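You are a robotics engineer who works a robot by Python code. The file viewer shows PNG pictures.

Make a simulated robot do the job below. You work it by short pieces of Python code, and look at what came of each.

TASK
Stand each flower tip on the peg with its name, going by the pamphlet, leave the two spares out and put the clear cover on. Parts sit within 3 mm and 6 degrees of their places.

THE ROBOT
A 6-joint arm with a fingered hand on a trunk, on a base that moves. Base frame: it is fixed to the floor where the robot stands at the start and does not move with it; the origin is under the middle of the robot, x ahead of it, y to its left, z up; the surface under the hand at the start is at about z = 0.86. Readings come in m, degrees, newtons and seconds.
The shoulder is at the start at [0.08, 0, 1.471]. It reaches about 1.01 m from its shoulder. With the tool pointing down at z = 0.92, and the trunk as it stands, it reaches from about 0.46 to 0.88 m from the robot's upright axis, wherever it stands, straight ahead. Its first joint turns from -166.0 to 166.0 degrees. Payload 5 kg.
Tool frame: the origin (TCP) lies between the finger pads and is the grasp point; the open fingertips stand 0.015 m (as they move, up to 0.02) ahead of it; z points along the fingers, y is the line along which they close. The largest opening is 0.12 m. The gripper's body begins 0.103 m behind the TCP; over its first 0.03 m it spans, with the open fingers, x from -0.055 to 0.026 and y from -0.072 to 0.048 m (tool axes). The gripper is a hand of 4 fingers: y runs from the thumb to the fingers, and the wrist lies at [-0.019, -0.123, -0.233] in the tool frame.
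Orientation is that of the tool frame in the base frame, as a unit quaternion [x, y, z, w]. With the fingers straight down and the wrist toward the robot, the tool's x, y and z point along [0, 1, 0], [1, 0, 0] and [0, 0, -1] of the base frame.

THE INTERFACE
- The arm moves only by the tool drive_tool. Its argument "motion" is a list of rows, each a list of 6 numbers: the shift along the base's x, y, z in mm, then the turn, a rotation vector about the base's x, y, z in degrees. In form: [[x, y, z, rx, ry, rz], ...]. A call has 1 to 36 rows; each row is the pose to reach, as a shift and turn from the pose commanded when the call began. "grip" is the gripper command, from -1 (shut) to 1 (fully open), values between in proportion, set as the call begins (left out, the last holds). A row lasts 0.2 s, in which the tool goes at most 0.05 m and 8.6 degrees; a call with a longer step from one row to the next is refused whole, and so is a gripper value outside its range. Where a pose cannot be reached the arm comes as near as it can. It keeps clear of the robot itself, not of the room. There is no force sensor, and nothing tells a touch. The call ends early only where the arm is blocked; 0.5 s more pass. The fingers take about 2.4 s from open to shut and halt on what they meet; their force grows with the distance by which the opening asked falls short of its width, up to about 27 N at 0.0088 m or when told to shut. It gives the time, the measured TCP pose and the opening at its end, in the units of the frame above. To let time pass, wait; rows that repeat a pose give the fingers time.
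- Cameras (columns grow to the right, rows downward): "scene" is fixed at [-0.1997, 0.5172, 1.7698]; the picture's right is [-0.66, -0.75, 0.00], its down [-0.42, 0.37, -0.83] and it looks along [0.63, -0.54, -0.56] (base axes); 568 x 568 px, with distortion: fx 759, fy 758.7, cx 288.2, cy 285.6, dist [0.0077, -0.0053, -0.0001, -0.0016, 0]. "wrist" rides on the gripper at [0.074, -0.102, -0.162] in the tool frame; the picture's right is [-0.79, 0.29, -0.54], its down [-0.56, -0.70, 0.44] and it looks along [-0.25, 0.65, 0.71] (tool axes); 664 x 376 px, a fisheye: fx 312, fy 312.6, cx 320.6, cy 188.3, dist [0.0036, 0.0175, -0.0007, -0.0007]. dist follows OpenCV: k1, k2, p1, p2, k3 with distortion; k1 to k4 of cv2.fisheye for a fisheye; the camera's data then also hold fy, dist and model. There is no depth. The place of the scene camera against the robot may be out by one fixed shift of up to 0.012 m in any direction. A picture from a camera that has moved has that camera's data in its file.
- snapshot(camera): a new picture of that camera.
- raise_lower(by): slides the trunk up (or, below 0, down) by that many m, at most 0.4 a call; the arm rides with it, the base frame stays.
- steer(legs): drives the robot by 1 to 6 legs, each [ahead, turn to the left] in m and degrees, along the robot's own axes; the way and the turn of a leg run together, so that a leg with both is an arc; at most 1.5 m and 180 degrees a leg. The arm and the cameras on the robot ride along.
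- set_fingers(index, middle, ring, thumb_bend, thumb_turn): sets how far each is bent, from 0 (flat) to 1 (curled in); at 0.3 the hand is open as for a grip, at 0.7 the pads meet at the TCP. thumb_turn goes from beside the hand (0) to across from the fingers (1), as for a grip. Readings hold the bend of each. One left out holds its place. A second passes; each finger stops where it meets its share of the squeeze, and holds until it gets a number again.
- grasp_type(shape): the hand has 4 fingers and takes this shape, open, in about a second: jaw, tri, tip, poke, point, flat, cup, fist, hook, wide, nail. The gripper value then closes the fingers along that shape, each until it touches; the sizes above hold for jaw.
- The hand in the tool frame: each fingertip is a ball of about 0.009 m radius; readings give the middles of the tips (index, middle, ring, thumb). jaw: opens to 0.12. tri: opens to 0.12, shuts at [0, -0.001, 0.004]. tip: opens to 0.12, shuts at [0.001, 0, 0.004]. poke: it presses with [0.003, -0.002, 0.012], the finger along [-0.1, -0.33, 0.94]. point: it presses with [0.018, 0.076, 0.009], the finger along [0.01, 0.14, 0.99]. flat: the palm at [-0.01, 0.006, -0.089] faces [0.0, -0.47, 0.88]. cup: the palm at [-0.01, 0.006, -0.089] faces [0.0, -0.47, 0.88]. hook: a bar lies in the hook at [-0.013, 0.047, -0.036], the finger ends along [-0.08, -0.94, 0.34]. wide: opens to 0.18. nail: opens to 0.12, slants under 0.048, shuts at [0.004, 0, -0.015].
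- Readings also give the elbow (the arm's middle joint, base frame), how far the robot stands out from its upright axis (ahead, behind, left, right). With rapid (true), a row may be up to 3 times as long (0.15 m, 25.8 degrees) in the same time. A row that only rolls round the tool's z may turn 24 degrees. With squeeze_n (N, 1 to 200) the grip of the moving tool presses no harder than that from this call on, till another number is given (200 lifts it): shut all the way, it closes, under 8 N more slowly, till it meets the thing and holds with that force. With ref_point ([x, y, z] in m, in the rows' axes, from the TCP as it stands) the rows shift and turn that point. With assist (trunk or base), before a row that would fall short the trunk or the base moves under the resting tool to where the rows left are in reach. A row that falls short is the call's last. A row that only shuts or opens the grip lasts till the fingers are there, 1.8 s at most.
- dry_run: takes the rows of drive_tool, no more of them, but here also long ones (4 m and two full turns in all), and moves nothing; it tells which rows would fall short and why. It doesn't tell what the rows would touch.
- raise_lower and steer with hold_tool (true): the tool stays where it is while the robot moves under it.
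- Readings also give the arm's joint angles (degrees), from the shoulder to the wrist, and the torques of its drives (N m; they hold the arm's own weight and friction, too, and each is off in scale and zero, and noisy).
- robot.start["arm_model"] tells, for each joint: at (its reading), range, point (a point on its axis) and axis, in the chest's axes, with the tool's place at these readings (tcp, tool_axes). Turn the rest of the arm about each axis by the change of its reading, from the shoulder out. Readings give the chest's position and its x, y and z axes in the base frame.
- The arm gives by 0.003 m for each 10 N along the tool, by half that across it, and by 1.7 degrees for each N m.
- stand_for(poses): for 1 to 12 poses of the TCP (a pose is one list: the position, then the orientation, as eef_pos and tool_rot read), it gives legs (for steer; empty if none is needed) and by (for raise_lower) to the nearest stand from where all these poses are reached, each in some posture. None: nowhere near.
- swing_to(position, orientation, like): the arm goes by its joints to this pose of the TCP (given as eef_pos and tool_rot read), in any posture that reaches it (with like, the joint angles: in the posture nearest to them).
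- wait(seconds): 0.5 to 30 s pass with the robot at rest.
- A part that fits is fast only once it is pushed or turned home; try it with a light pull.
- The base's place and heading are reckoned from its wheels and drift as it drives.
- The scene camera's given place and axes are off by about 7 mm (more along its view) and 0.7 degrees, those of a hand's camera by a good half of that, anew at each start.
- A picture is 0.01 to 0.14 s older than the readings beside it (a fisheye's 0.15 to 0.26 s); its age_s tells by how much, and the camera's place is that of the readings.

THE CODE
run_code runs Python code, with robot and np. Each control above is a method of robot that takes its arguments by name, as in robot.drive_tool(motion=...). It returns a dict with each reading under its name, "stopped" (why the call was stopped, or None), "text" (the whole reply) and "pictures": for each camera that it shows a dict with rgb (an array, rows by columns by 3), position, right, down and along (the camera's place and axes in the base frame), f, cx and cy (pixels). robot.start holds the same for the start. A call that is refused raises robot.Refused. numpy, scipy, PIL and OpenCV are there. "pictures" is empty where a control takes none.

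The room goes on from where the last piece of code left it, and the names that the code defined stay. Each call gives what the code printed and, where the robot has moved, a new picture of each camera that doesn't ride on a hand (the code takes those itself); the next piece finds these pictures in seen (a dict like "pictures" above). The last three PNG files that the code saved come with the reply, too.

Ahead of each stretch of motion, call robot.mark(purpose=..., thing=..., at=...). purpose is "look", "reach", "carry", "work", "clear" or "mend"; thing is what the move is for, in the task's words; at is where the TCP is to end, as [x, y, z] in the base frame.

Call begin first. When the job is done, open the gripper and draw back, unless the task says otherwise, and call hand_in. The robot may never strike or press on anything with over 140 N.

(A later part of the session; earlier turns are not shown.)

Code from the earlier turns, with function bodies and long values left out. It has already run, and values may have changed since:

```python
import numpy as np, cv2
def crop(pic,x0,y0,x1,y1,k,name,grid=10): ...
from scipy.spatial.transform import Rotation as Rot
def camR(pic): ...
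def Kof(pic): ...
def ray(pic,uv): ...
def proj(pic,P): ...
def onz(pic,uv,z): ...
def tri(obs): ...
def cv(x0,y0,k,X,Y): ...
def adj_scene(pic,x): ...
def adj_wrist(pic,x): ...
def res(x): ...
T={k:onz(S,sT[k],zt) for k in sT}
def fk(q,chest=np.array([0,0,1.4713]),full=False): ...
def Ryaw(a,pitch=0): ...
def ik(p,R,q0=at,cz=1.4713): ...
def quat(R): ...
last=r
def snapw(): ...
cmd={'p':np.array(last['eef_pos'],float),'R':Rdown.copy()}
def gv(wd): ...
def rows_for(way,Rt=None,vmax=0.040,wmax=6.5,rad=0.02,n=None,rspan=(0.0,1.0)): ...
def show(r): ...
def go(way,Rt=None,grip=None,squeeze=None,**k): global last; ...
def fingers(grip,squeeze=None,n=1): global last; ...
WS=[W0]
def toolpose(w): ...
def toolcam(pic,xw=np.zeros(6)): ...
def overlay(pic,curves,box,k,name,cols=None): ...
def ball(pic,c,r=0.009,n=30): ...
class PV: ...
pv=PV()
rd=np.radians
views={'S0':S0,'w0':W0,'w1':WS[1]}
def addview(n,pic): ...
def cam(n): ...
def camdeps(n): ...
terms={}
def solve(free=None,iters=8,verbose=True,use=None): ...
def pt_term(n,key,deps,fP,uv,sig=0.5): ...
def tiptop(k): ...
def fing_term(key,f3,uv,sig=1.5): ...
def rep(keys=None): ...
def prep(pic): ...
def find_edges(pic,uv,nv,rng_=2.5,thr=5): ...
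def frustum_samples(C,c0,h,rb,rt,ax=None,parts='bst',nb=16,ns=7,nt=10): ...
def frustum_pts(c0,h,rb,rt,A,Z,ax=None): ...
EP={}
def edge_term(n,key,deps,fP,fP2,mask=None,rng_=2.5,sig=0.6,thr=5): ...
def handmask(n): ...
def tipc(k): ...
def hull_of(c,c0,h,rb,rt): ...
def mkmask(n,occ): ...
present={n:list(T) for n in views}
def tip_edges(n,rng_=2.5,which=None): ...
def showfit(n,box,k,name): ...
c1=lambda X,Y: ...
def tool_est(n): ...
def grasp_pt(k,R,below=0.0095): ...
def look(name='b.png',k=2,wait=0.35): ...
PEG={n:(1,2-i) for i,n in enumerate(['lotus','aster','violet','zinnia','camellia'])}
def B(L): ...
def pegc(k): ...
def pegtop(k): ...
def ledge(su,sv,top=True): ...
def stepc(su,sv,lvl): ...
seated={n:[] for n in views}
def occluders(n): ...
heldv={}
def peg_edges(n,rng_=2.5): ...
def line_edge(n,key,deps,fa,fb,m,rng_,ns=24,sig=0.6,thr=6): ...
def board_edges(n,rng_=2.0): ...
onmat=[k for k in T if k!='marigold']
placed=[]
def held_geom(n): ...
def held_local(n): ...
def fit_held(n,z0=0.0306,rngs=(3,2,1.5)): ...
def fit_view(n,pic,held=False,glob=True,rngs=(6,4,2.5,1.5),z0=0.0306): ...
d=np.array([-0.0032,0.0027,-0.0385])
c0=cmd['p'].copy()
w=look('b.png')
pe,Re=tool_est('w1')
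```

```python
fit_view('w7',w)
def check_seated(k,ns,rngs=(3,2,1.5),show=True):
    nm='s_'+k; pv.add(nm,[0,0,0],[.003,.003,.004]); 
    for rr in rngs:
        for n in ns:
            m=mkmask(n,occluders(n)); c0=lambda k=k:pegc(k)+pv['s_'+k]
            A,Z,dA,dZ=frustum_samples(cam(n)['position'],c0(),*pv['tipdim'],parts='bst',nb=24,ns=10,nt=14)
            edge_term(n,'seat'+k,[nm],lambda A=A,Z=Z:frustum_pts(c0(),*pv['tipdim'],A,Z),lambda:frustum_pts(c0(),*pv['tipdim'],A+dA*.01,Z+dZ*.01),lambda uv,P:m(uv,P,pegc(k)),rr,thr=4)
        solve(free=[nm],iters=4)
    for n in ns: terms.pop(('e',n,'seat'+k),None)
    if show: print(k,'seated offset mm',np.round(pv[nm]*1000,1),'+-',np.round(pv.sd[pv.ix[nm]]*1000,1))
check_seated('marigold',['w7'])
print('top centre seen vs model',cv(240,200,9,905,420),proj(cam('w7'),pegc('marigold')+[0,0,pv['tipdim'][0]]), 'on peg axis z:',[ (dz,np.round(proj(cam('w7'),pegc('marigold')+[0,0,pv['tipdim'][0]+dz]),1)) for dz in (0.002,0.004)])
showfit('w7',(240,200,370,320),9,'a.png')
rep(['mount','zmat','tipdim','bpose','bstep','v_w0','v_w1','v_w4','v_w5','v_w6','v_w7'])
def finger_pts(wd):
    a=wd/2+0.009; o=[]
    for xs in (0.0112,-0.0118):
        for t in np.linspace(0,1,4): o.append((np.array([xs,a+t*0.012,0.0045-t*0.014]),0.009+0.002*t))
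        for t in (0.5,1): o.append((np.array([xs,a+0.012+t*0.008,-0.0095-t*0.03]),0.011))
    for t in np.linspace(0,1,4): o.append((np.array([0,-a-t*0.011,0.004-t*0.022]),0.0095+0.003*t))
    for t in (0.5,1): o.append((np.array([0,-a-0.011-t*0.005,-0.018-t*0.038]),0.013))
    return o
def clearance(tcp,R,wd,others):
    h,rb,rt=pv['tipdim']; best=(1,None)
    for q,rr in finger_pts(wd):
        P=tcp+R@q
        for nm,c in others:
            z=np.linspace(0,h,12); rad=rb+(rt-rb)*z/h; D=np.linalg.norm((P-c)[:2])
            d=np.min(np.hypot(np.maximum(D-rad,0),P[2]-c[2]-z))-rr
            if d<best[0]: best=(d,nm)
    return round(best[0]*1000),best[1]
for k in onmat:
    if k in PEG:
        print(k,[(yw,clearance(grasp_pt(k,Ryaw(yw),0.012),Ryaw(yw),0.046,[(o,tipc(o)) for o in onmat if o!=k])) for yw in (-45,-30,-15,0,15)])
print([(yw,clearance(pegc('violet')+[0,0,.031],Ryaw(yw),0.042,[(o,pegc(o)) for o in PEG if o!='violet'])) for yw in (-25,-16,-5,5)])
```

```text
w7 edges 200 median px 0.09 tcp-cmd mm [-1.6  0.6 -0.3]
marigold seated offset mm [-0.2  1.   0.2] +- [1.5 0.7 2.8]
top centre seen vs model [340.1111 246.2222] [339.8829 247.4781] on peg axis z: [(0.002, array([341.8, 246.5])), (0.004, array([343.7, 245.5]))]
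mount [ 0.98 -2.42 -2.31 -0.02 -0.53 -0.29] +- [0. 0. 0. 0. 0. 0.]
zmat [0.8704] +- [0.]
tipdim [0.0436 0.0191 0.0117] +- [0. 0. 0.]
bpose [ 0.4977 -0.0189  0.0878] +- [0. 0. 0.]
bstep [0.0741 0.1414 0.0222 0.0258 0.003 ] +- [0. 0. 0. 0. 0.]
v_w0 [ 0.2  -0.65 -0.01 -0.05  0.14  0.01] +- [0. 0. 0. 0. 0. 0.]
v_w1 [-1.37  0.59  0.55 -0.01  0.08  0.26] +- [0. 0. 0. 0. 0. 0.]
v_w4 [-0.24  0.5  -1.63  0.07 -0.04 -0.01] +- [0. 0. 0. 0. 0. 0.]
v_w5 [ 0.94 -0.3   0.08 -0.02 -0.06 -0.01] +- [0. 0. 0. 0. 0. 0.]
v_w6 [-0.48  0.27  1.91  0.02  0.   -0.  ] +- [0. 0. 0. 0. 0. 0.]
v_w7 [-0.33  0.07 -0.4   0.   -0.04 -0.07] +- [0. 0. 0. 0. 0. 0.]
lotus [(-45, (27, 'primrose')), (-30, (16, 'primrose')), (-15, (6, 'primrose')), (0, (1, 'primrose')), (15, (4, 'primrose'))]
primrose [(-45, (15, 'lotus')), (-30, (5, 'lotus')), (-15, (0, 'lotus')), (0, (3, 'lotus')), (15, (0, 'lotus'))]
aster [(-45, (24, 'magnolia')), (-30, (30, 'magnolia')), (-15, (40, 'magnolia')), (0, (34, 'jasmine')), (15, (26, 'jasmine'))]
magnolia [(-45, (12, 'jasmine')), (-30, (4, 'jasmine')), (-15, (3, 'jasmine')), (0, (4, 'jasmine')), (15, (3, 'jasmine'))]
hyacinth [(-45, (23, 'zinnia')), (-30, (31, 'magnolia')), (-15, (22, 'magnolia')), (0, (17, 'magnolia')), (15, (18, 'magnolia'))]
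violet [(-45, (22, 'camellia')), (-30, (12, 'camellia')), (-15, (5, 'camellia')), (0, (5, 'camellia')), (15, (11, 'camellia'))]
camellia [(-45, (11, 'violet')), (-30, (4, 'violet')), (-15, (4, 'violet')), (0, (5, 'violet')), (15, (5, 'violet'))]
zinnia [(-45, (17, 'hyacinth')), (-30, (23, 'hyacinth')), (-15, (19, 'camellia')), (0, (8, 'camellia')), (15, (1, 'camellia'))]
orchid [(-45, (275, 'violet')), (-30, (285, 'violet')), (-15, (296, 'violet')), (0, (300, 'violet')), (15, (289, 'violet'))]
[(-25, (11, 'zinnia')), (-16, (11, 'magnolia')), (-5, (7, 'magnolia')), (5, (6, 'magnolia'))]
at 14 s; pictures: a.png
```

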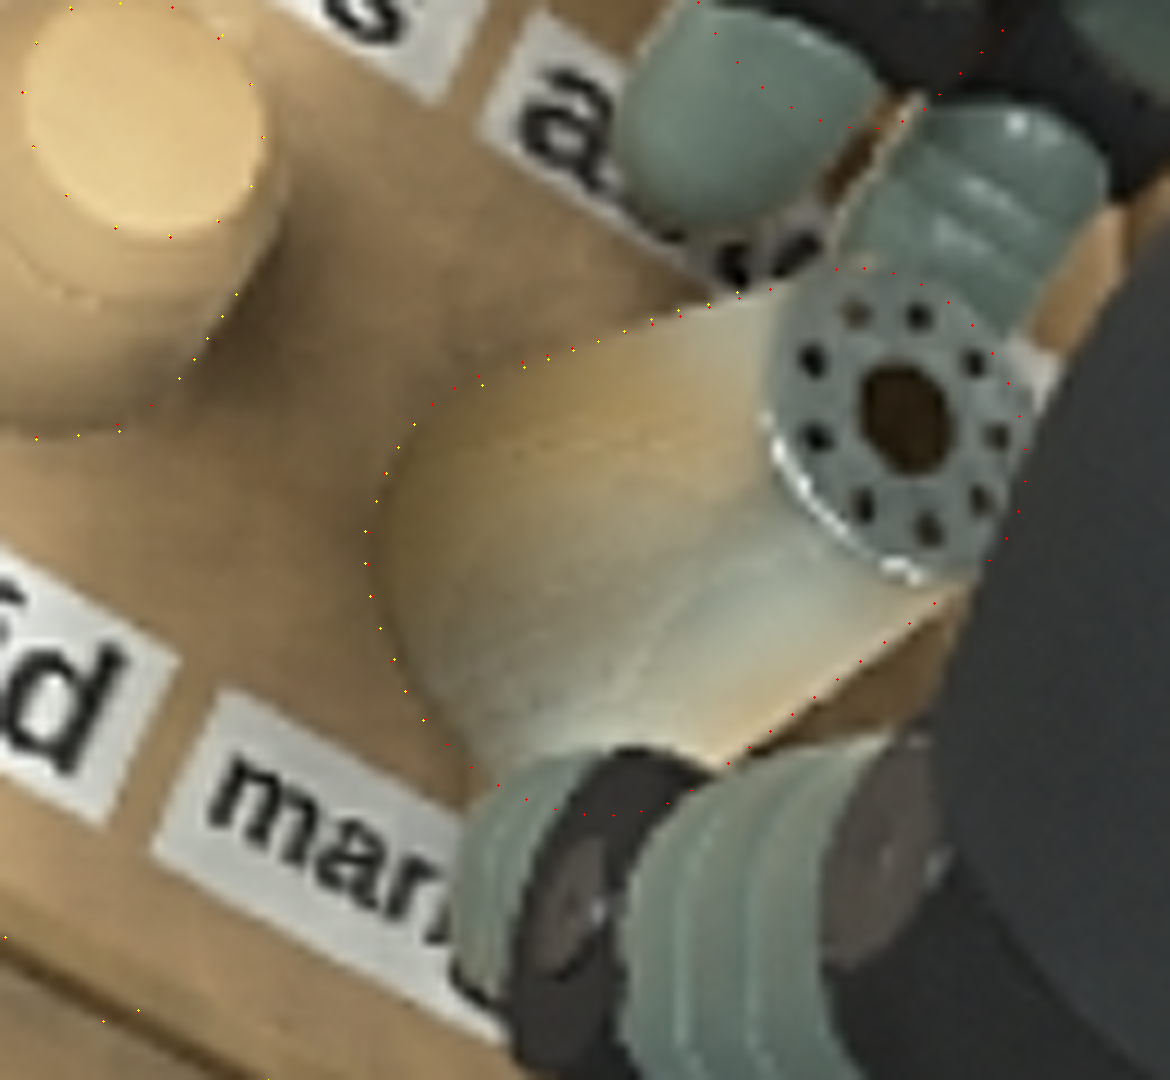

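```python
def fit_held(n,z0=0.0306,rngs=(3,2,1.5),sz=0.0003,xy0=(0,0.001)):
    pic=views[n]; tcc=toolcam(pic,pv['mount'].copy())
    pv.add('h_'+n,[0,0,z0,0,0],1); pv.set('h_'+n,[*xy0,z0,0,0],mu=True); pv.sg[pv.ix['h_'+n]]=[.004,.004,sz,rd(3),rd(3)]
    ft=np.array(pic['fingertips']); th=proj(tcc,ft[3]); 
    for rr in rngs:
        f0,Rh=held_local(n); d=pv['tipdim']
        a=frustum_samples(tcc['position'],f0,*d,ax=Rh,parts='bsT',nb=30,ns=10,nt=16)
        P=lambda A,Z:frustum_pts(held_local(n)[0],*pv['tipdim'],A,Z,ax=held_local(n)[1])
        A,Z,dA,dZ=a; uv=proj(tcc,P(A,Z)); t=proj(tcc,P(A+dA*.01,Z+dZ*.01))-uv; t/=np.linalg.norm(t,axis=1)[:,None]; nv=np.c_[-t[:,1],t[:,0]]
        e,ok=find_edges(pic,uv,nv,rr,5)
        ok&=(np.linalg.norm(uv-th,axis=1)>17)&~((uv[:,1]>268)&(uv[:,0]>296))&(uv[:,0]<345)
        terms[('e','held',n)]=(['h_'+n],lambda A=A[ok],Z=Z[ok],e=e[ok],nv=nv[ok]:((proj(tcc,P(A,Z))-e)*nv).sum(1)/0.6)
        solve(free=['h_'+n],iters=5)
    rs=terms.pop(('e','held',n))[1]()*0.6
    v=pv['h_'+n]; print('held: xy',np.round(v[:2]*1000,1),'foot z',round(v[2]*1000,1),'tilt',np.round(np.degrees(v[3:]),1),'foot',np.round(held_local(n)[0]*1000,1),'res',round(float(np.median(np.abs(rs))),2),len(rs))
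    EP[(n,'held')]=(e[ok],lambda:proj(tcc,P(A,Z)))
    pv.mu[pv.ix['h_'+n]]=pv['h_'+n]
for n in ('w4','w5','w6','w7'): print(n,tool_est(n)[0],views[n]['eef_pos'])
z4=tool_est('w4')[0][2]-pv['zmat'][0]
fit_held('w4',z4); print((held_geom('w4')[0]-tipc('marigold'))*1000)
for n in ('w5','w6'):
    fit_held(n,z4); print((held_geom(n)[0]-pegc('marigold'))*1000)
pe,Re=tool_est('w7'); print(Re.T@(pegc('marigold')+pv['s_marigold']-pe)*1000)
print(np.array([robot.start['joint torques'],last['joint torques']]))
```

```text
w4 [ 0.489  -0.3991  0.9018] [0.4896, -0.3999, 0.9023]
w5 [0.4693 0.03   0.9656] [0.4694, 0.0306, 0.9634]
w6 [0.4666 0.0335 0.9297] [0.4654, 0.0347, 0.9276]
w7 [0.4651 0.0344 0.9228] [0.4662, 0.0354, 0.9236]
held: xy [-0.3  1.5] foot z 31.3 tilt [2.8 1.3] foot [ 0.3  0.2 31.2] res 0.21 51
[ 1.5572 -0.1859  0.1176]
held: xy [-0.4  2.2] foot z 31.3 tilt [ 1.4 -0.3] foot [-0.5  1.6 31.3] res 0.24 48
[ 3.9084 -3.0404 38.0849]
held: xy [-0.5  2.4] foot z 31.3 tilt [ 1.1 -0.6] foot [-0.8  1.9 31.2] res 0.27 43
[1.5957 0.2318 2.2163]
[-0.9301  1.5988 26.4226]
[[ 0.84 30.51 -1.84  6.8   1.33  0.79  0.06]
 [ 0.56  8.6  -1.42  8.04  0.42  1.31 -0.01]]
at 14 s; pictures: none, as the robot has not moved
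```

```python
pv.add('cpose',[0.71,-0.10,rd(4)],[.05,.05,.2]); pv.add('cdim',[0.078,0.145,0.066],0.02)
pv.add('knob',[0.008,0.02,0.018,0,0],[.01,.01,.01,.0005,.0005])
def Cv(L):
    L=np.array(L,float); bx,by,a=pv['cpose']; c,s=np.cos(a),np.sin(a)
    return np.stack([bx+c*L[...,0]-s*L[...,1],by+s*L[...,0]+c*L[...,1],pv['zmat'][0]+L[...,2]],-1)
def cc(su,sv,top): a,b,h=pv['cdim']; return Cv([su*a,sv*b,h*top])
def kc(su,sv,top): a,b,h,u0,v0=pv['knob']; return Cv([u0+su*a,v0+sv*b,pv['cdim'][2]+h*top])
CD=['cpose','cdim','zmat']; KD=CD+['knob']
c2=lambda X,Y:cv(110,290,7,X,Y); c3=lambda X,Y:cv(0,0,7,X,Y)
for n,c,uv in [('S0',(-1,1,1),c2(543,783)),('S0',(-1,1,0),c2(556,1001)),('S0',(1,1,1),c2(113,495)),('S0',(1,1,0),c2(137,700)),('S0',(-1,-1,1),c2(1374,226)),('S0',(-1,-1,0),c2(1364,432)),
  ('w0',(-1,-1,1),c3(893,712)),('w0',(-1,-1,0),c3(880,903)),('w0',(-1,1,0),c3(40,395)),('w1',(-1,-1,0),cv(40,20,5,610,385)),('w1',(-1,-1,1),cv(40,20,5,688,135)),('w4',(-1,-1,0),cv(20,10,4,601,196)),('w5',(-1,1,0),cv(110,80,4,815,412)),('w5',(1,1,1),cv(110,80,4,1037,18))]:
    pt_term(n,'cov'+str(c),CD,lambda c=c:cc(*c),uv,1.0)
for n,c,uv in [('S0',(-1,1,1),c2(718,343)),('S0',(-1,1,0),c2(721,407)),('S0',(1,1,1),c2(669,313)),('S0',(1,-1,1),c2(811,227)),('S0',(-1,-1,1),c2(859,257)),('S0',(-1,-1,0),c2(858,321)),
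  ('w0',(-1,1,1),c3(528,130)),('w0',(1,1,1),c3(582,89)),('w0',(1,-1,1),c3(728,168)),('w0',(-1,-1,1),c3(674,213)),('w0',(-1,-1,0),c3(672,278)),('w0',(-1,1,0),c3(531,201))]:
    pt_term(n,'knob'+str(c),KD,lambda c=c:kc(*c),uv,0.8)
solve(free=['cpose','cdim','knob']); rep(['cpose','cdim','knob'])
for k,(d,f) in terms.items():
    if k[0]=='p' and k[2][:3] in('cov','kno'): print(k,np.round(f(),1),end='; ')
print(); print([cc(a,b,1) for a in(-1,1) for b in (-1,1)],tipc('orchid'))
crop(seen['scene'],190,340,310,480,9,'a.png')
```

```text
cpose [ 0.6971 -0.0963  0.127 ] +- [0.6 0.4 3.3]
cdim [0.0768 0.1455 0.0681] +- [0.7 0.4 0.6]
knob [0.0087 0.024  0.0224 0.0002 0.    ] +- [0.5 0.5 0.8 0.4 0.4]
('p', 'S0', 'cov(-1, 1, 1)') [-0.7  0. ]; ('p', 'S0', 'cov(-1, 1, 0)') [-0.1  0.1]; ('p', 'S0', 'cov(1, 1, 1)') [ 0.1 -0.3]; ('p', 'S0', 'cov(1, 1, 0)') [0.7 0.8]; ('p', 'S0', 'cov(-1, -1, 1)') [0.  0.3]; ('p', 'S0', 'cov(-1, -1, 0)') [0.5 0.2]; ('p', 'w0', 'cov(-1, -1, 1)') [ 0.8 -1.5]; ('p', 'w0', 'cov(-1, -1, 0)') [-0.2 -0. ]; ('p', 'w0', 'cov(-1, 1, 0)') [-0.2 -1.4]; ('p', 'w1', 'cov(-1, -1, 0)') [ 0.7 -0.2]; ('p', 'w1', 'cov(-1, -1, 1)') [-0.8 -0.7]; ('p', 'w4', 'cov(-1, -1, 0)') [0.1 1.1]; ('p', 'w5', 'cov(-1, 1, 0)') [-0.1  1.2]; ('p', 'w5', 'cov(1, 1, 1)') [ 1.6 -2.4]; ('p', 'S0', 'knob(-1, 1, 1)') [-0.1 -0.2]; ('p', 'S0', 'knob(-1, 1, 0)') [0.  1.2]; ('p', 'S0', 'knob(1, 1, 1)') [-0.  -0.1]; ('p', 'S0', 'knob(1, -1, 1)') [-0.5  0.3]; ('p', 'S0', 'knob(-1, -1, 1)') [-0.4 -0.1]; ('p', 'S0', 'knob(-1, -1, 0)') [0.2 1.2]; ('p', 'w0', 'knob(-1, 1, 1)') [ 0.5 -0.5]; ('p', 'w0', 'knob(1, 1, 1)') [0.1 0.9]; ('p', 'w0', 'knob(1, -1, 1)') [0.1 0.8]; ('p', 'w0', 'knob(-1, -1, 1)') [ 0.7 -0.9]; ('p', 'w0', 'knob(-1, -1, 0)') [-0.   1.4]; ('p', 'w0', 'knob(-1, 1, 0)') [-0.5  0.8]; 
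[array([ 0.6394, -0.2503,  0.9385]), array([0.6025, 0.0383, 0.9385]), array([ 0.7917, -0.2309,  0.9385]), array([0.7549, 0.0577, 0.9385])] [0.6565 0.0998 0.8704]
at 14 s; pictures: a.png
```

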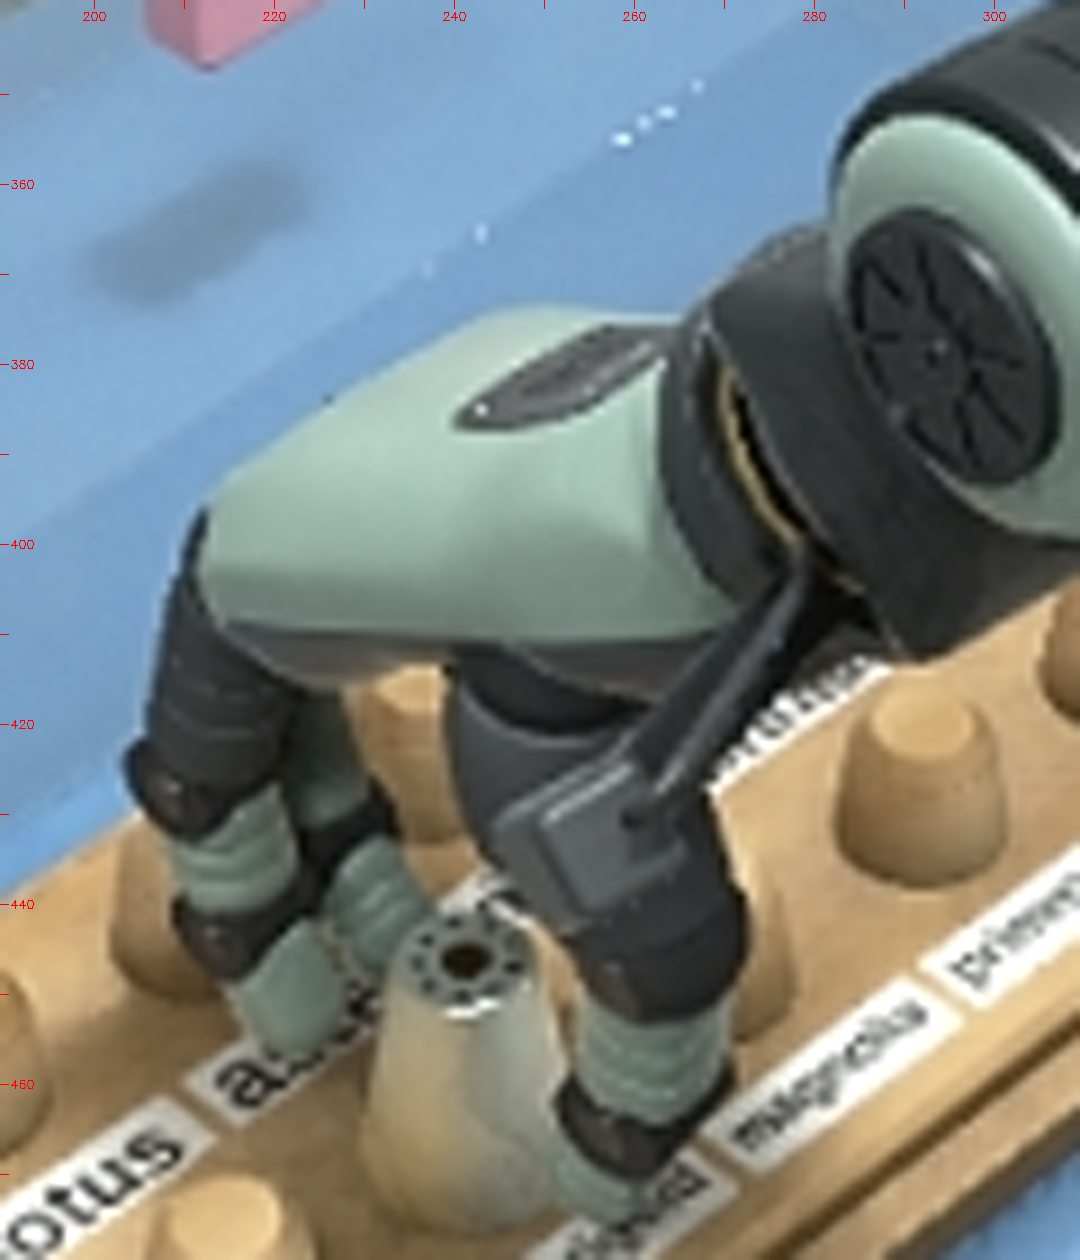

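```python
def boxdist(P):
    bx,by,a=pv['cpose']; c,s=np.cos(a),np.sin(a); d=P-[bx,by,pv['zmat'][0]]
    L=np.array([c*d[0]+s*d[1],-s*d[0]+c*d[1],d[2]]); a_,b_,h_=pv['cdim']
    return np.linalg.norm(np.maximum([abs(L[0])-a_,abs(L[1])-b_,L[2]-h_],0))
def clear_all(tcp,R,wd,skip=None):
    o=[(k,tipc(k)) for k in onmat if k!=skip]+[(k,pegc(k)) for k in placed if k!=skip]
    fp=finger_pts(wd)+[(np.array([-0.035,yy,zz]),0.011) for yy,zz in((0.025,-0.05),(0.005,-0.045),(-0.008,-0.065))]
    return clearance(tcp,R,wd,o),round(1000*min(boxdist(tcp+R@q)-rr for q,rr in fp))
bias=np.array([-0.0017,0.0004,0.0])
GO=np.array([-0.0005,0.0015,0])
BELOW=0.0125
def fl(a): return [float(v) for v in a]
vc=[8]
def newview(held=False,name='b.png',z0=0.031,glob=False):
    w=look(name); n='w%d'%(len(WS)-1); fit_view(n,w,held=held,glob=glob,z0=z0); return n
def reach(k,yaw,wd=0.046,zc=0.975,via=None):
    R=Ryaw(yaw); tg=grasp_pt(k,R,BELOW); print('clearance',clear_all(tg,R,wd,k))
    robot.mark(purpose='reach',thing=k+' tip',at=fl(tg))
    c0=cmd['p'].copy(); t=tg-bias
    way=[[c0[0],c0[1],zc]]+(via or [])+[[t[0],t[1],zc-0.01],t+[0,0,0.004]]
    rows,pe,Re=rows_for(way,R,rad=0.022,rspan=(0.22,0.8),vmax=0.045)
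    rows.append([*fl((t-c0)*1000),*rows[-1][3:]])
    global last
    r=robot.drive_tool(motion=rows,grip=gv(wd)); last=r; cmd['p']=t.copy(); cmd['R']=R; show(r)
    if r['stopped'] or 'short' in r['text']: print(r['text'])
    n=newview(); pe,Re=tool_est(n)
    off=Re.T@(tiptop(k)-pe); print('tip top in tool mm',np.round(off*1000,1)); return n
n=reach('orchid',7)
showfit(n,(200,150,400,340),6,'a.png')
```

```text
clearance ((128, 'marigold'), 10)
t 16.2 pos [0.6555, 0.1014, 0.9011] err mm [-1.2  1.7 -0.4] rot err [ 0.08  0.09 -0.11] w 0.0454 stopped None 
  tips [[0.0116, 0.031, 0.0051], [-0.0102, 0.0318, 0.0046], [-0.0327, -0.0081, -0.0663], [0.0001, -0.0334, 0.0046]] q [-8.4, 12.0, 0.0, 93.5, -0.9, -68.5, 1.5] chest [0.0004, 0.0002, 1.4704]
wrist picture 8
w8 edges 19 median px 0.13 tcp-cmd mm [-2.   0.8 -1.2]
tip top in tool mm [ -0.9   1.8 -13.7]
at 16 s; pictures: scene, b.png, a.png
```

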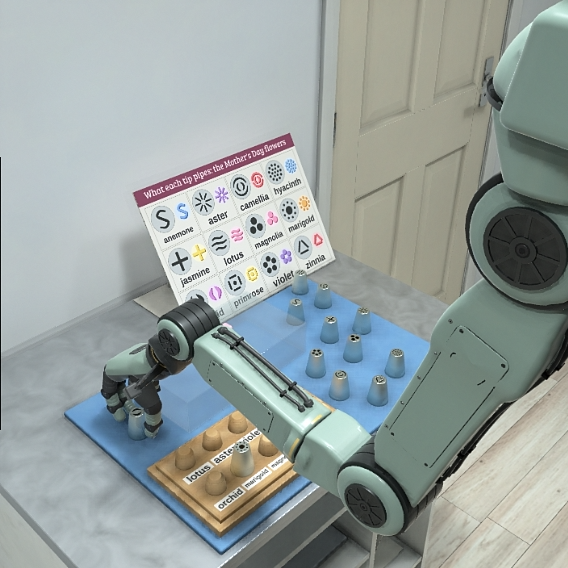

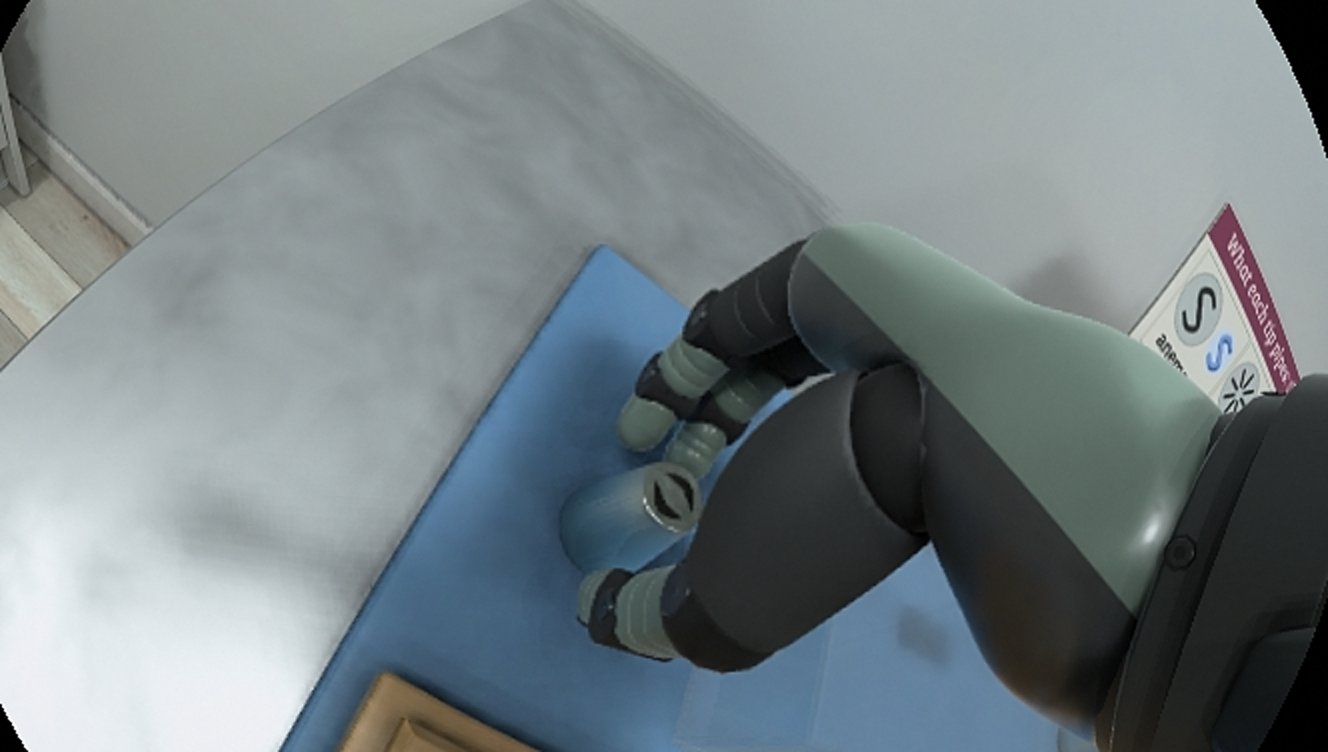

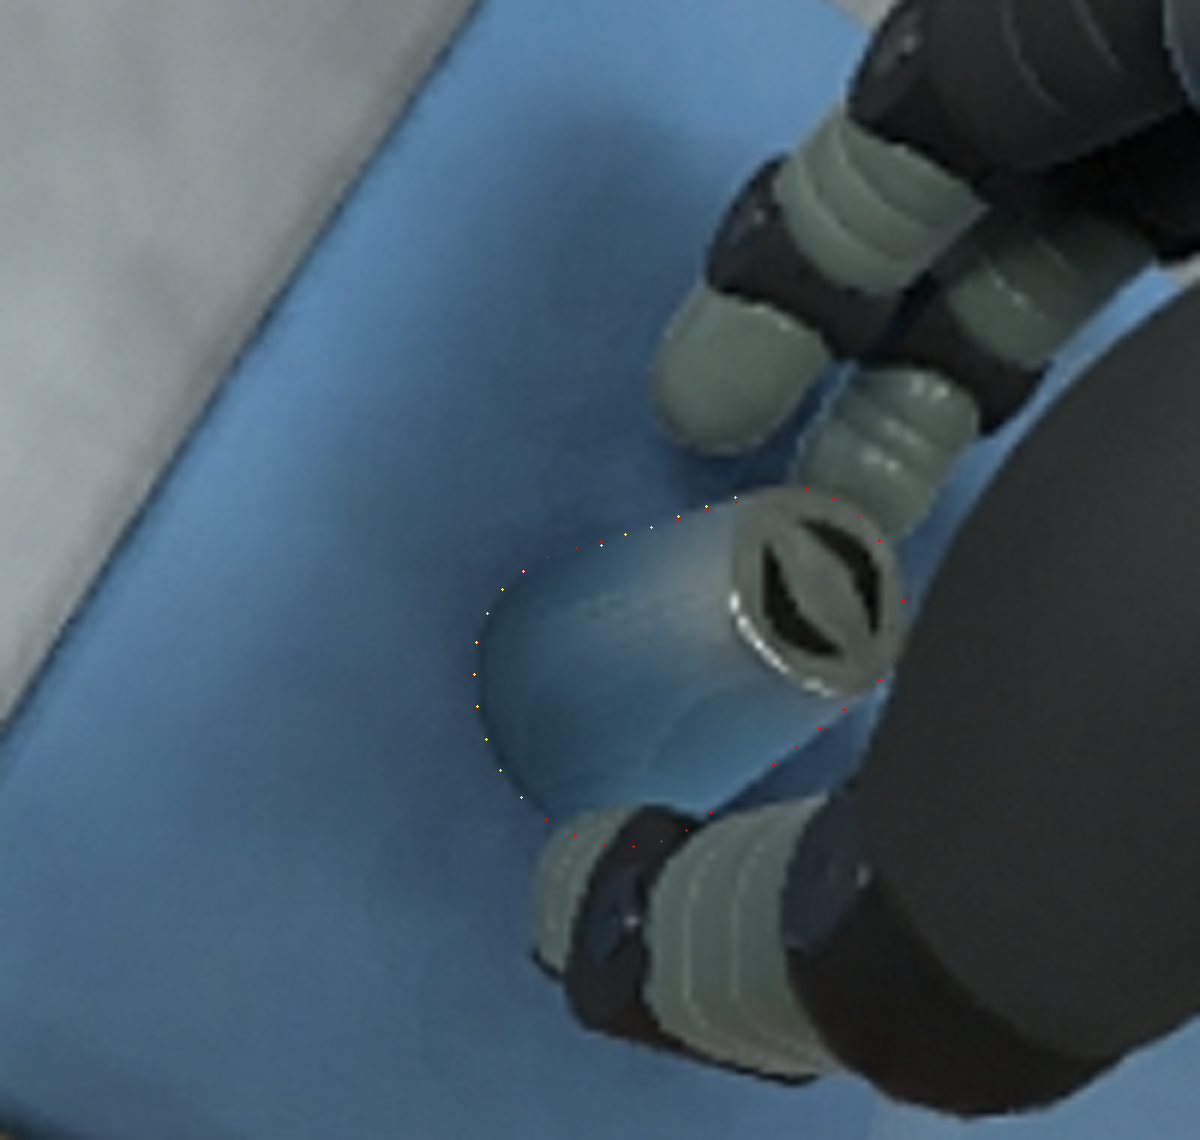

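```python
state={}
def grab(k,n):
    pe,Re=tool_est(n); state['z0']=float(pe[2]-pv['zmat'][0]); state['k']=k
    r=fingers(-1,8); onmat.remove(k)
    w=look('a.png',wait=0.3); n2='w%d'%(len(WS)-1); addview(n2,w); fit_held(n2,state['z0']); state['foot']=held_local(n2)[0]
    return 0.017<r['width']<0.030
def carry(k,yaw,zc=0.986,via=None):
    R=Ryaw(yaw); seat=pegc(k)-R@state['foot']; print('clearance at peg',clear_all(seat,R,0.042,k))
    robot.mark(purpose='carry',thing=k+' tip',at=fl(seat))
    c0=cmd['p'].copy(); h=seat-bias
    r=go([[c0[0],c0[1],zc]]+(via or [])+[[h[0],h[1],zc],h+[0,0,0.034]],R,rad=0.024,rspan=(0.22,0.85),vmax=0.045)
    n=newview(held=True,z0=state['z0']); state['n']=n
    state['d']=pegc(k)-held_geom(n)[0]; print('foot to peg mm',np.round(state['d']*1000,1)); return n
if grab('orchid',n):
    n=carry('orchid',5)
    showfit(n,(200,150,400,340),6,'a.png')
```

```text
t 17.9 pos [0.6555, 0.1015, 0.9014] err mm [-1.2  1.8 -0.1] rot err [ 0.09 -0.08 -0.11] w 0.0235 stopped None 
  tips [[0.0119, 0.0184, 0.005], [-0.0101, 0.0201, 0.0047], [-0.0336, -0.0077, -0.071], [0.0001, -0.022, 0.003]] q [-8.4, 11.9, 0.0, 93.6, -0.9, -68.4, 1.5] chest [0.0003, 0.0003, 1.4704]
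wrist picture 9
held: xy [-1.1  2.1] foot z 30.0 tilt [ 1.2 -1. ] foot [-1.5  1.6 30. ] res 0.2 38
clearance at peg ((28, 'marigold'), 93)
t 20.3 pos [0.4599, 0.0886, 0.96] err mm [-2.4  1.3 -0.2] rot err [-0.01  0.16 -0.06] w 0.0231 stopped None 
  tips [[0.0119, 0.0184, 0.005], [-0.012, 0.0202, 0.0047], [-0.0333, -0.0052, -0.0783], [0.0001, -0.022, 0.003]] q [-12.8, -12.8, 0.0, 131.3, -4.8, -81.9, 7.0] chest [0.0008, 0.0005, 1.4704]
wrist picture 10
held: xy [-1.   1.9] foot z 29.9 tilt [ 1.2 -2.5] foot [-2.1  1.3 29.9] res 0.15 37
w10 edges 116 median px 0.25 tcp-cmd mm [-1.8 -0.5  0.4]
foot to peg mm [  0.4   1.6 -34.5]
at 20 s; pictures: scene, b.png, a.png
```

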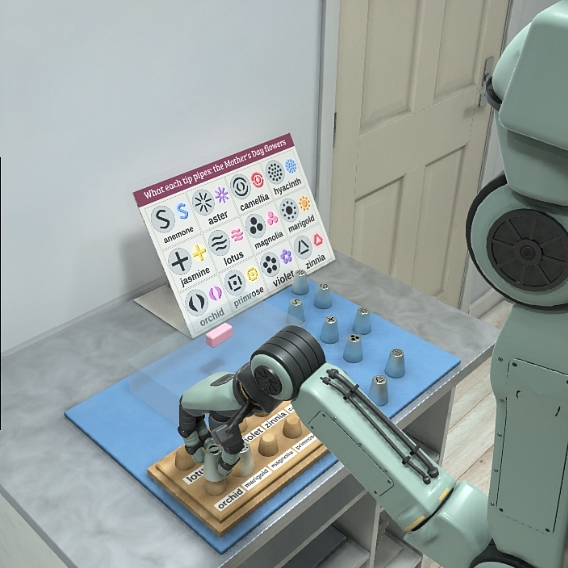

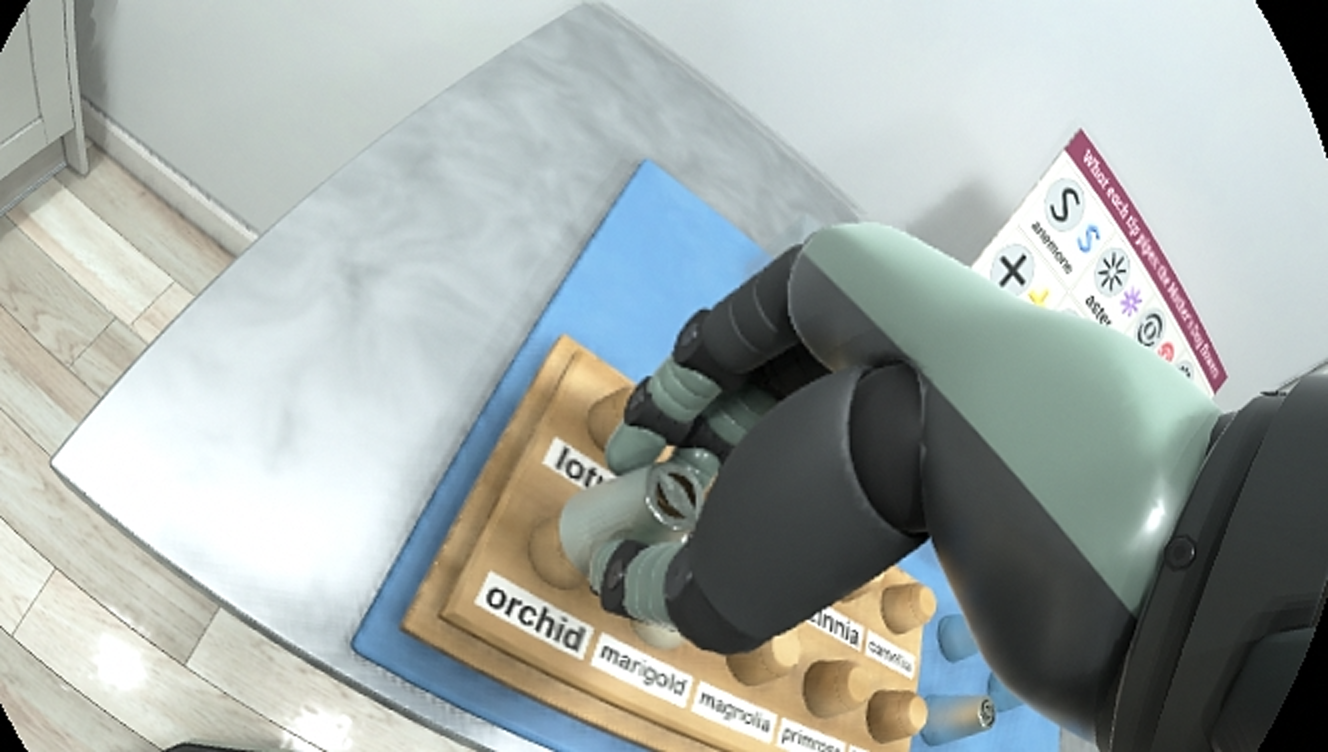

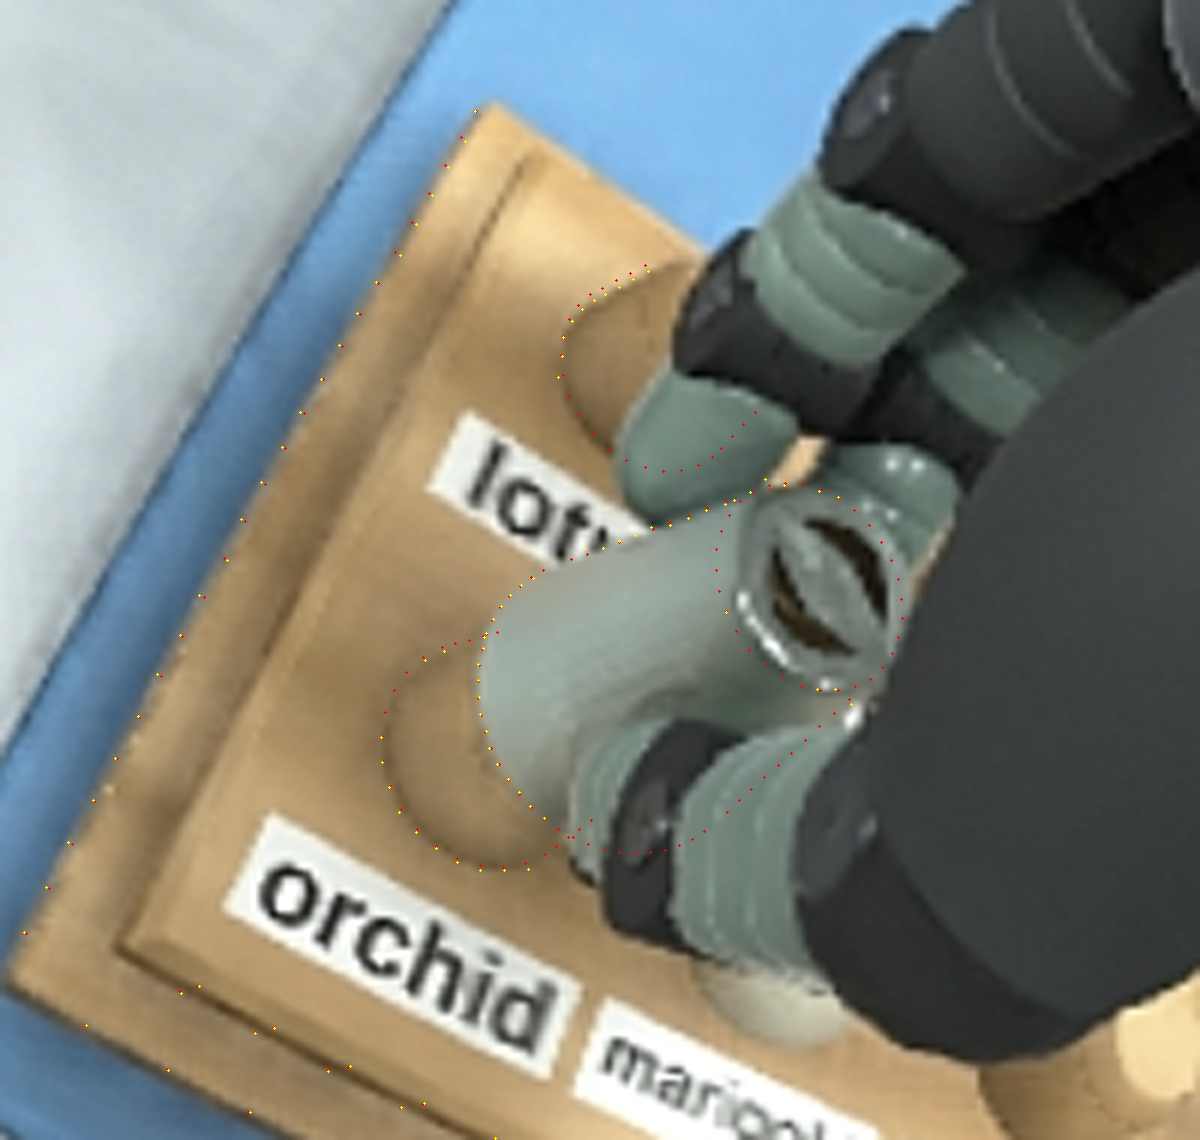

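```python
def setdown(k,gap=0.0004,wd=0.044):
    c0=cmd['p'].copy(); d=state['d']+[0,0,gap]
    r=go([c0+[d[0],d[1],-0.010],c0+d],n=6,rad=0.005)
    robot.mark(purpose='clear',thing=k+' tip',at=fl(cmd['p']+[0,0,0.045]))
    r=fingers(gv(wd)); placed.append(k)
    n=newview(); check_seated(k,[n]); showfit(n,(200,150,400,340),6,'a.png'); return n
n=setdown('orchid')
```

```text
t 22.0 pos [0.4611, 0.0892, 0.9266] err mm [-1.6  0.2  0.5] rot err [ 0.08  0.08 -0.06] w 0.0232 stopped None 
  tips [[0.0119, 0.0184, 0.005], [-0.0123, 0.019, 0.0038], [-0.0333, -0.0052, -0.0783], [0.0001, -0.022, 0.003]] q [-12.9, -14.2, 0.0, 126.4, -5.0, -75.5, 7.6] chest [-0.0016, 0.0004, 1.4712]
t 23.4 pos [0.4602, 0.0896, 0.9247] err mm [-2.5  0.6 -1.4] rot err [-0.01  0.16 -0.06] w 0.0443 stopped None 
  tips [[0.0113, 0.0308, 0.0044], [-0.0118, 0.0308, 0.0038], [-0.0329, -0.008, -0.0671], [-0.001, -0.0325, 0.0026]] q [-12.9, -14.2, 0.0, 126.3, -5.0, -75.5, 7.6] chest [-0.0008, -0.0012, 1.4707]
wrist picture 11
w11 edges 82 median px 0.14 tcp-cmd mm [-1.8 -1.2 -1.8]
orchid seated offset mm [-0.2  0.4  0.6] +- [1.6 0.7 2.9]
at 23 s; pictures: scene, b.png, a.png
```

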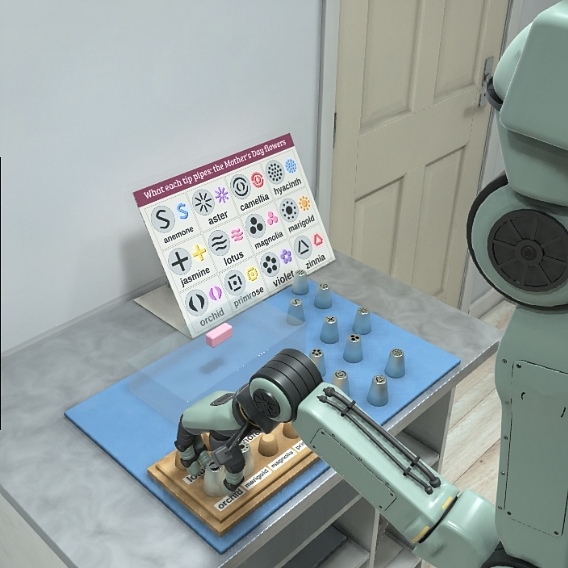

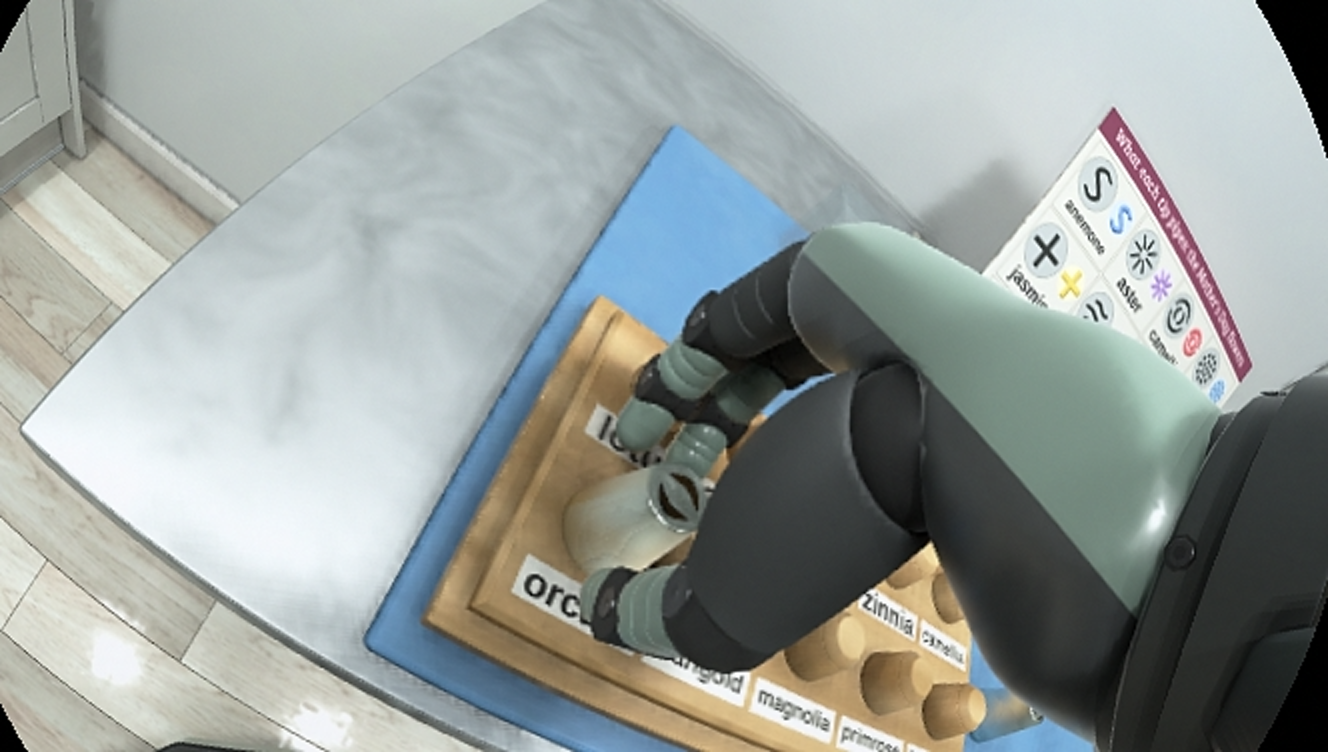

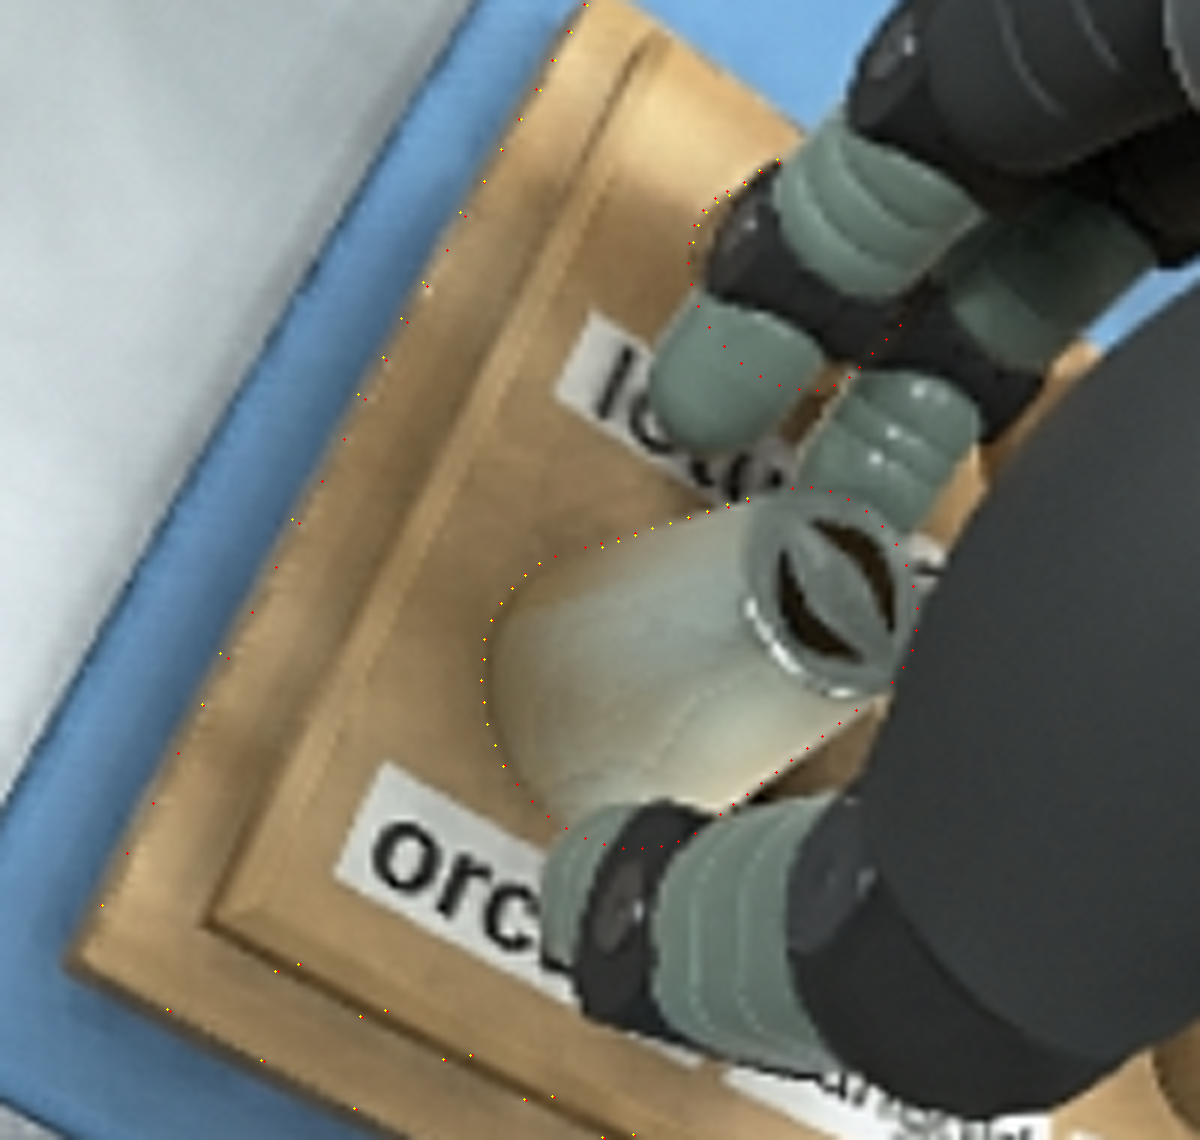

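```python
sv=(list(onmat),list(placed))
for k in ['hyacinth','magnolia','primrose','lotus','aster','zinnia','camellia','violet']:
    s=k+': '
    for yw in (-75,-65,-55,-45,-35,-25,-15,-5):
        R=Ryaw(yw); tg=grasp_pt(k,R,BELOW); c=clear_all(tg,R,0.044,k); q,e=ik(tg,R,cz=1.4713 if k!='lotus' else 1.37)
        s+=f'[{yw}: {c[0][0]},{c[1]} el{q[3]:.0f} e{e:.0f}] '
    print(s); onmat.remove(k)
    print('    peg',[(yw,clear_all(pegc(k)+[0,0,.03],Ryaw(yw),0.044,k)) for yw in (-25,-16,-5,5)]); placed.append(k)
onmat[:]=sv[0]; placed[:]=sv[1]
```

```text
hyacinth: [-75: 18,152 el100 e0] [-65: 17,156 el102 e0] [-55: 19,150 el103 e0] [-45: 23,143 el103 e0] [-35: 29,135 el102 e0] [-25: 28,127 el101 e0] [-15: 22,120 el99 e0] [-5: 19,115 el96 e0] 
    peg [(-25, ((41, 'camellia'), 85)), (-16, ((46, 'camellia'), 83)), (-5, ((53, 'camellia'), 82)), (5, ((59, 'camellia'), 83))]
magnolia: [-75: 23,67 el89 e0] [-65: 23,75 el92 e0] [-55: 19,77 el94 e0] [-45: 12,72 el94 e0] [-35: 7,66 el94 e0] [-25: 4,59 el93 e0] [-15: 5,51 el92 e0] [-5: 8,43 el89 e0] 
    peg [(-25, ((22, 'marigold'), 81)), (-16, ((27, 'marigold'), 79)), (-5, ((33, 'marigold'), 78)), (5, ((29, 'marigold'), 79))]
primrose: [-75: 15,85 el31 e0] [-65: 19,86 el40 e0] [-55: 22,90 el44 e0] [-45: 15,94 el47 e0] [-35: 9,100 el47 e0] [-25: 4,106 el45 e0] [-15: 2,113 el41 e0] [-5: 3,121 el33 e0] 
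    peg [(-25, ((11, 'hyacinth'), 83)), (-16, ((16, 'hyacinth'), 81)), (-5, ((22, 'hyacinth'), 80)), (5, ((28, 'hyacinth'), 81))]
lotus: [-75: 49,91 el12 e5] [-65: 44,92 el25 e0] [-55: 41,96 el35 e0] [-45: 40,100 el39 e0] [-35: 42,106 el40 e0] [-25: 45,112 el38 e0] [-15: 50,119 el33 e0] [-5: 56,127 el19 e0] 
    peg [(-25, ((16, 'orchid'), 31)), (-16, ((11, 'orchid'), 32)), (-5, ((6, 'orchid'), 36)), (5, ((4, 'orchid'), 42))]
aster: [-75: 17,80 el71 e0] [-65: 24,85 el74 e0] [-55: 31,92 el76 e0] [-45: 37,99 el77 e0] [-35: 43,107 el76 e0] [-25: 47,115 el75 e0] [-15: 42,121 el72 e0] [-5: 36,116 el68 e0] 
    peg [(-25, ((16, 'marigold'), 12)), (-16, ((11, 'marigold'), 10)), (-5, ((6, 'marigold'), 12)), (5, ((4, 'marigold'), 11))]
zinnia: [-75: 37,152 el110 e0] [-65: 43,144 el112 e0] [-55: 41,136 el114 e0] [-45: 35,129 el114 e0] [-35: 30,124 el114 e0] [-25: 24,120 el113 e0] [-15: 19,118 el111 e0] [-5: 12,117 el109 e0] 
    peg [(-25, ((16, 'primrose'), 16)), (-16, ((11, 'primrose'), 14)), (-5, ((6, 'primrose'), 13)), (5, ((4, 'primrose'), 14))]
camellia: [-75: 22,92 el105 e0] [-65: 22,84 el107 e0] [-55: 18,76 el109 e0] [-45: 12,70 el110 e0] [-35: 7,65 el111 e0] [-25: 5,62 el110 e0] [-15: 6,60 el109 e0] [-5: 8,59 el107 e0] 
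    peg [(-25, ((16, 'hyacinth'), 18)), (-16, ((11, 'hyacinth'), 16)), (-5, ((6, 'hyacinth'), 15)), (5, ((4, 'hyacinth'), 16))]
violet: [-75: 37,25 el92 e0] [-65: 37,17 el95 e0] [-55: 39,9 el97 e0] [-45: 38,2 el99 e0] [-35: 39,-3 el100 e0] [-25: 42,-7 el99 e0] [-15: 46,-8 el98 e0] [-5: 52,-8 el96 e0] 
    peg [(-25, ((11, 'zinnia'), 14)), (-16, ((11, 'magnolia'), 12)), (-5, ((6, 'magnolia'), 12)), (5, ((4, 'magnolia'), 12))]
at 23 s; pictures: none, as the robot has not moved
```

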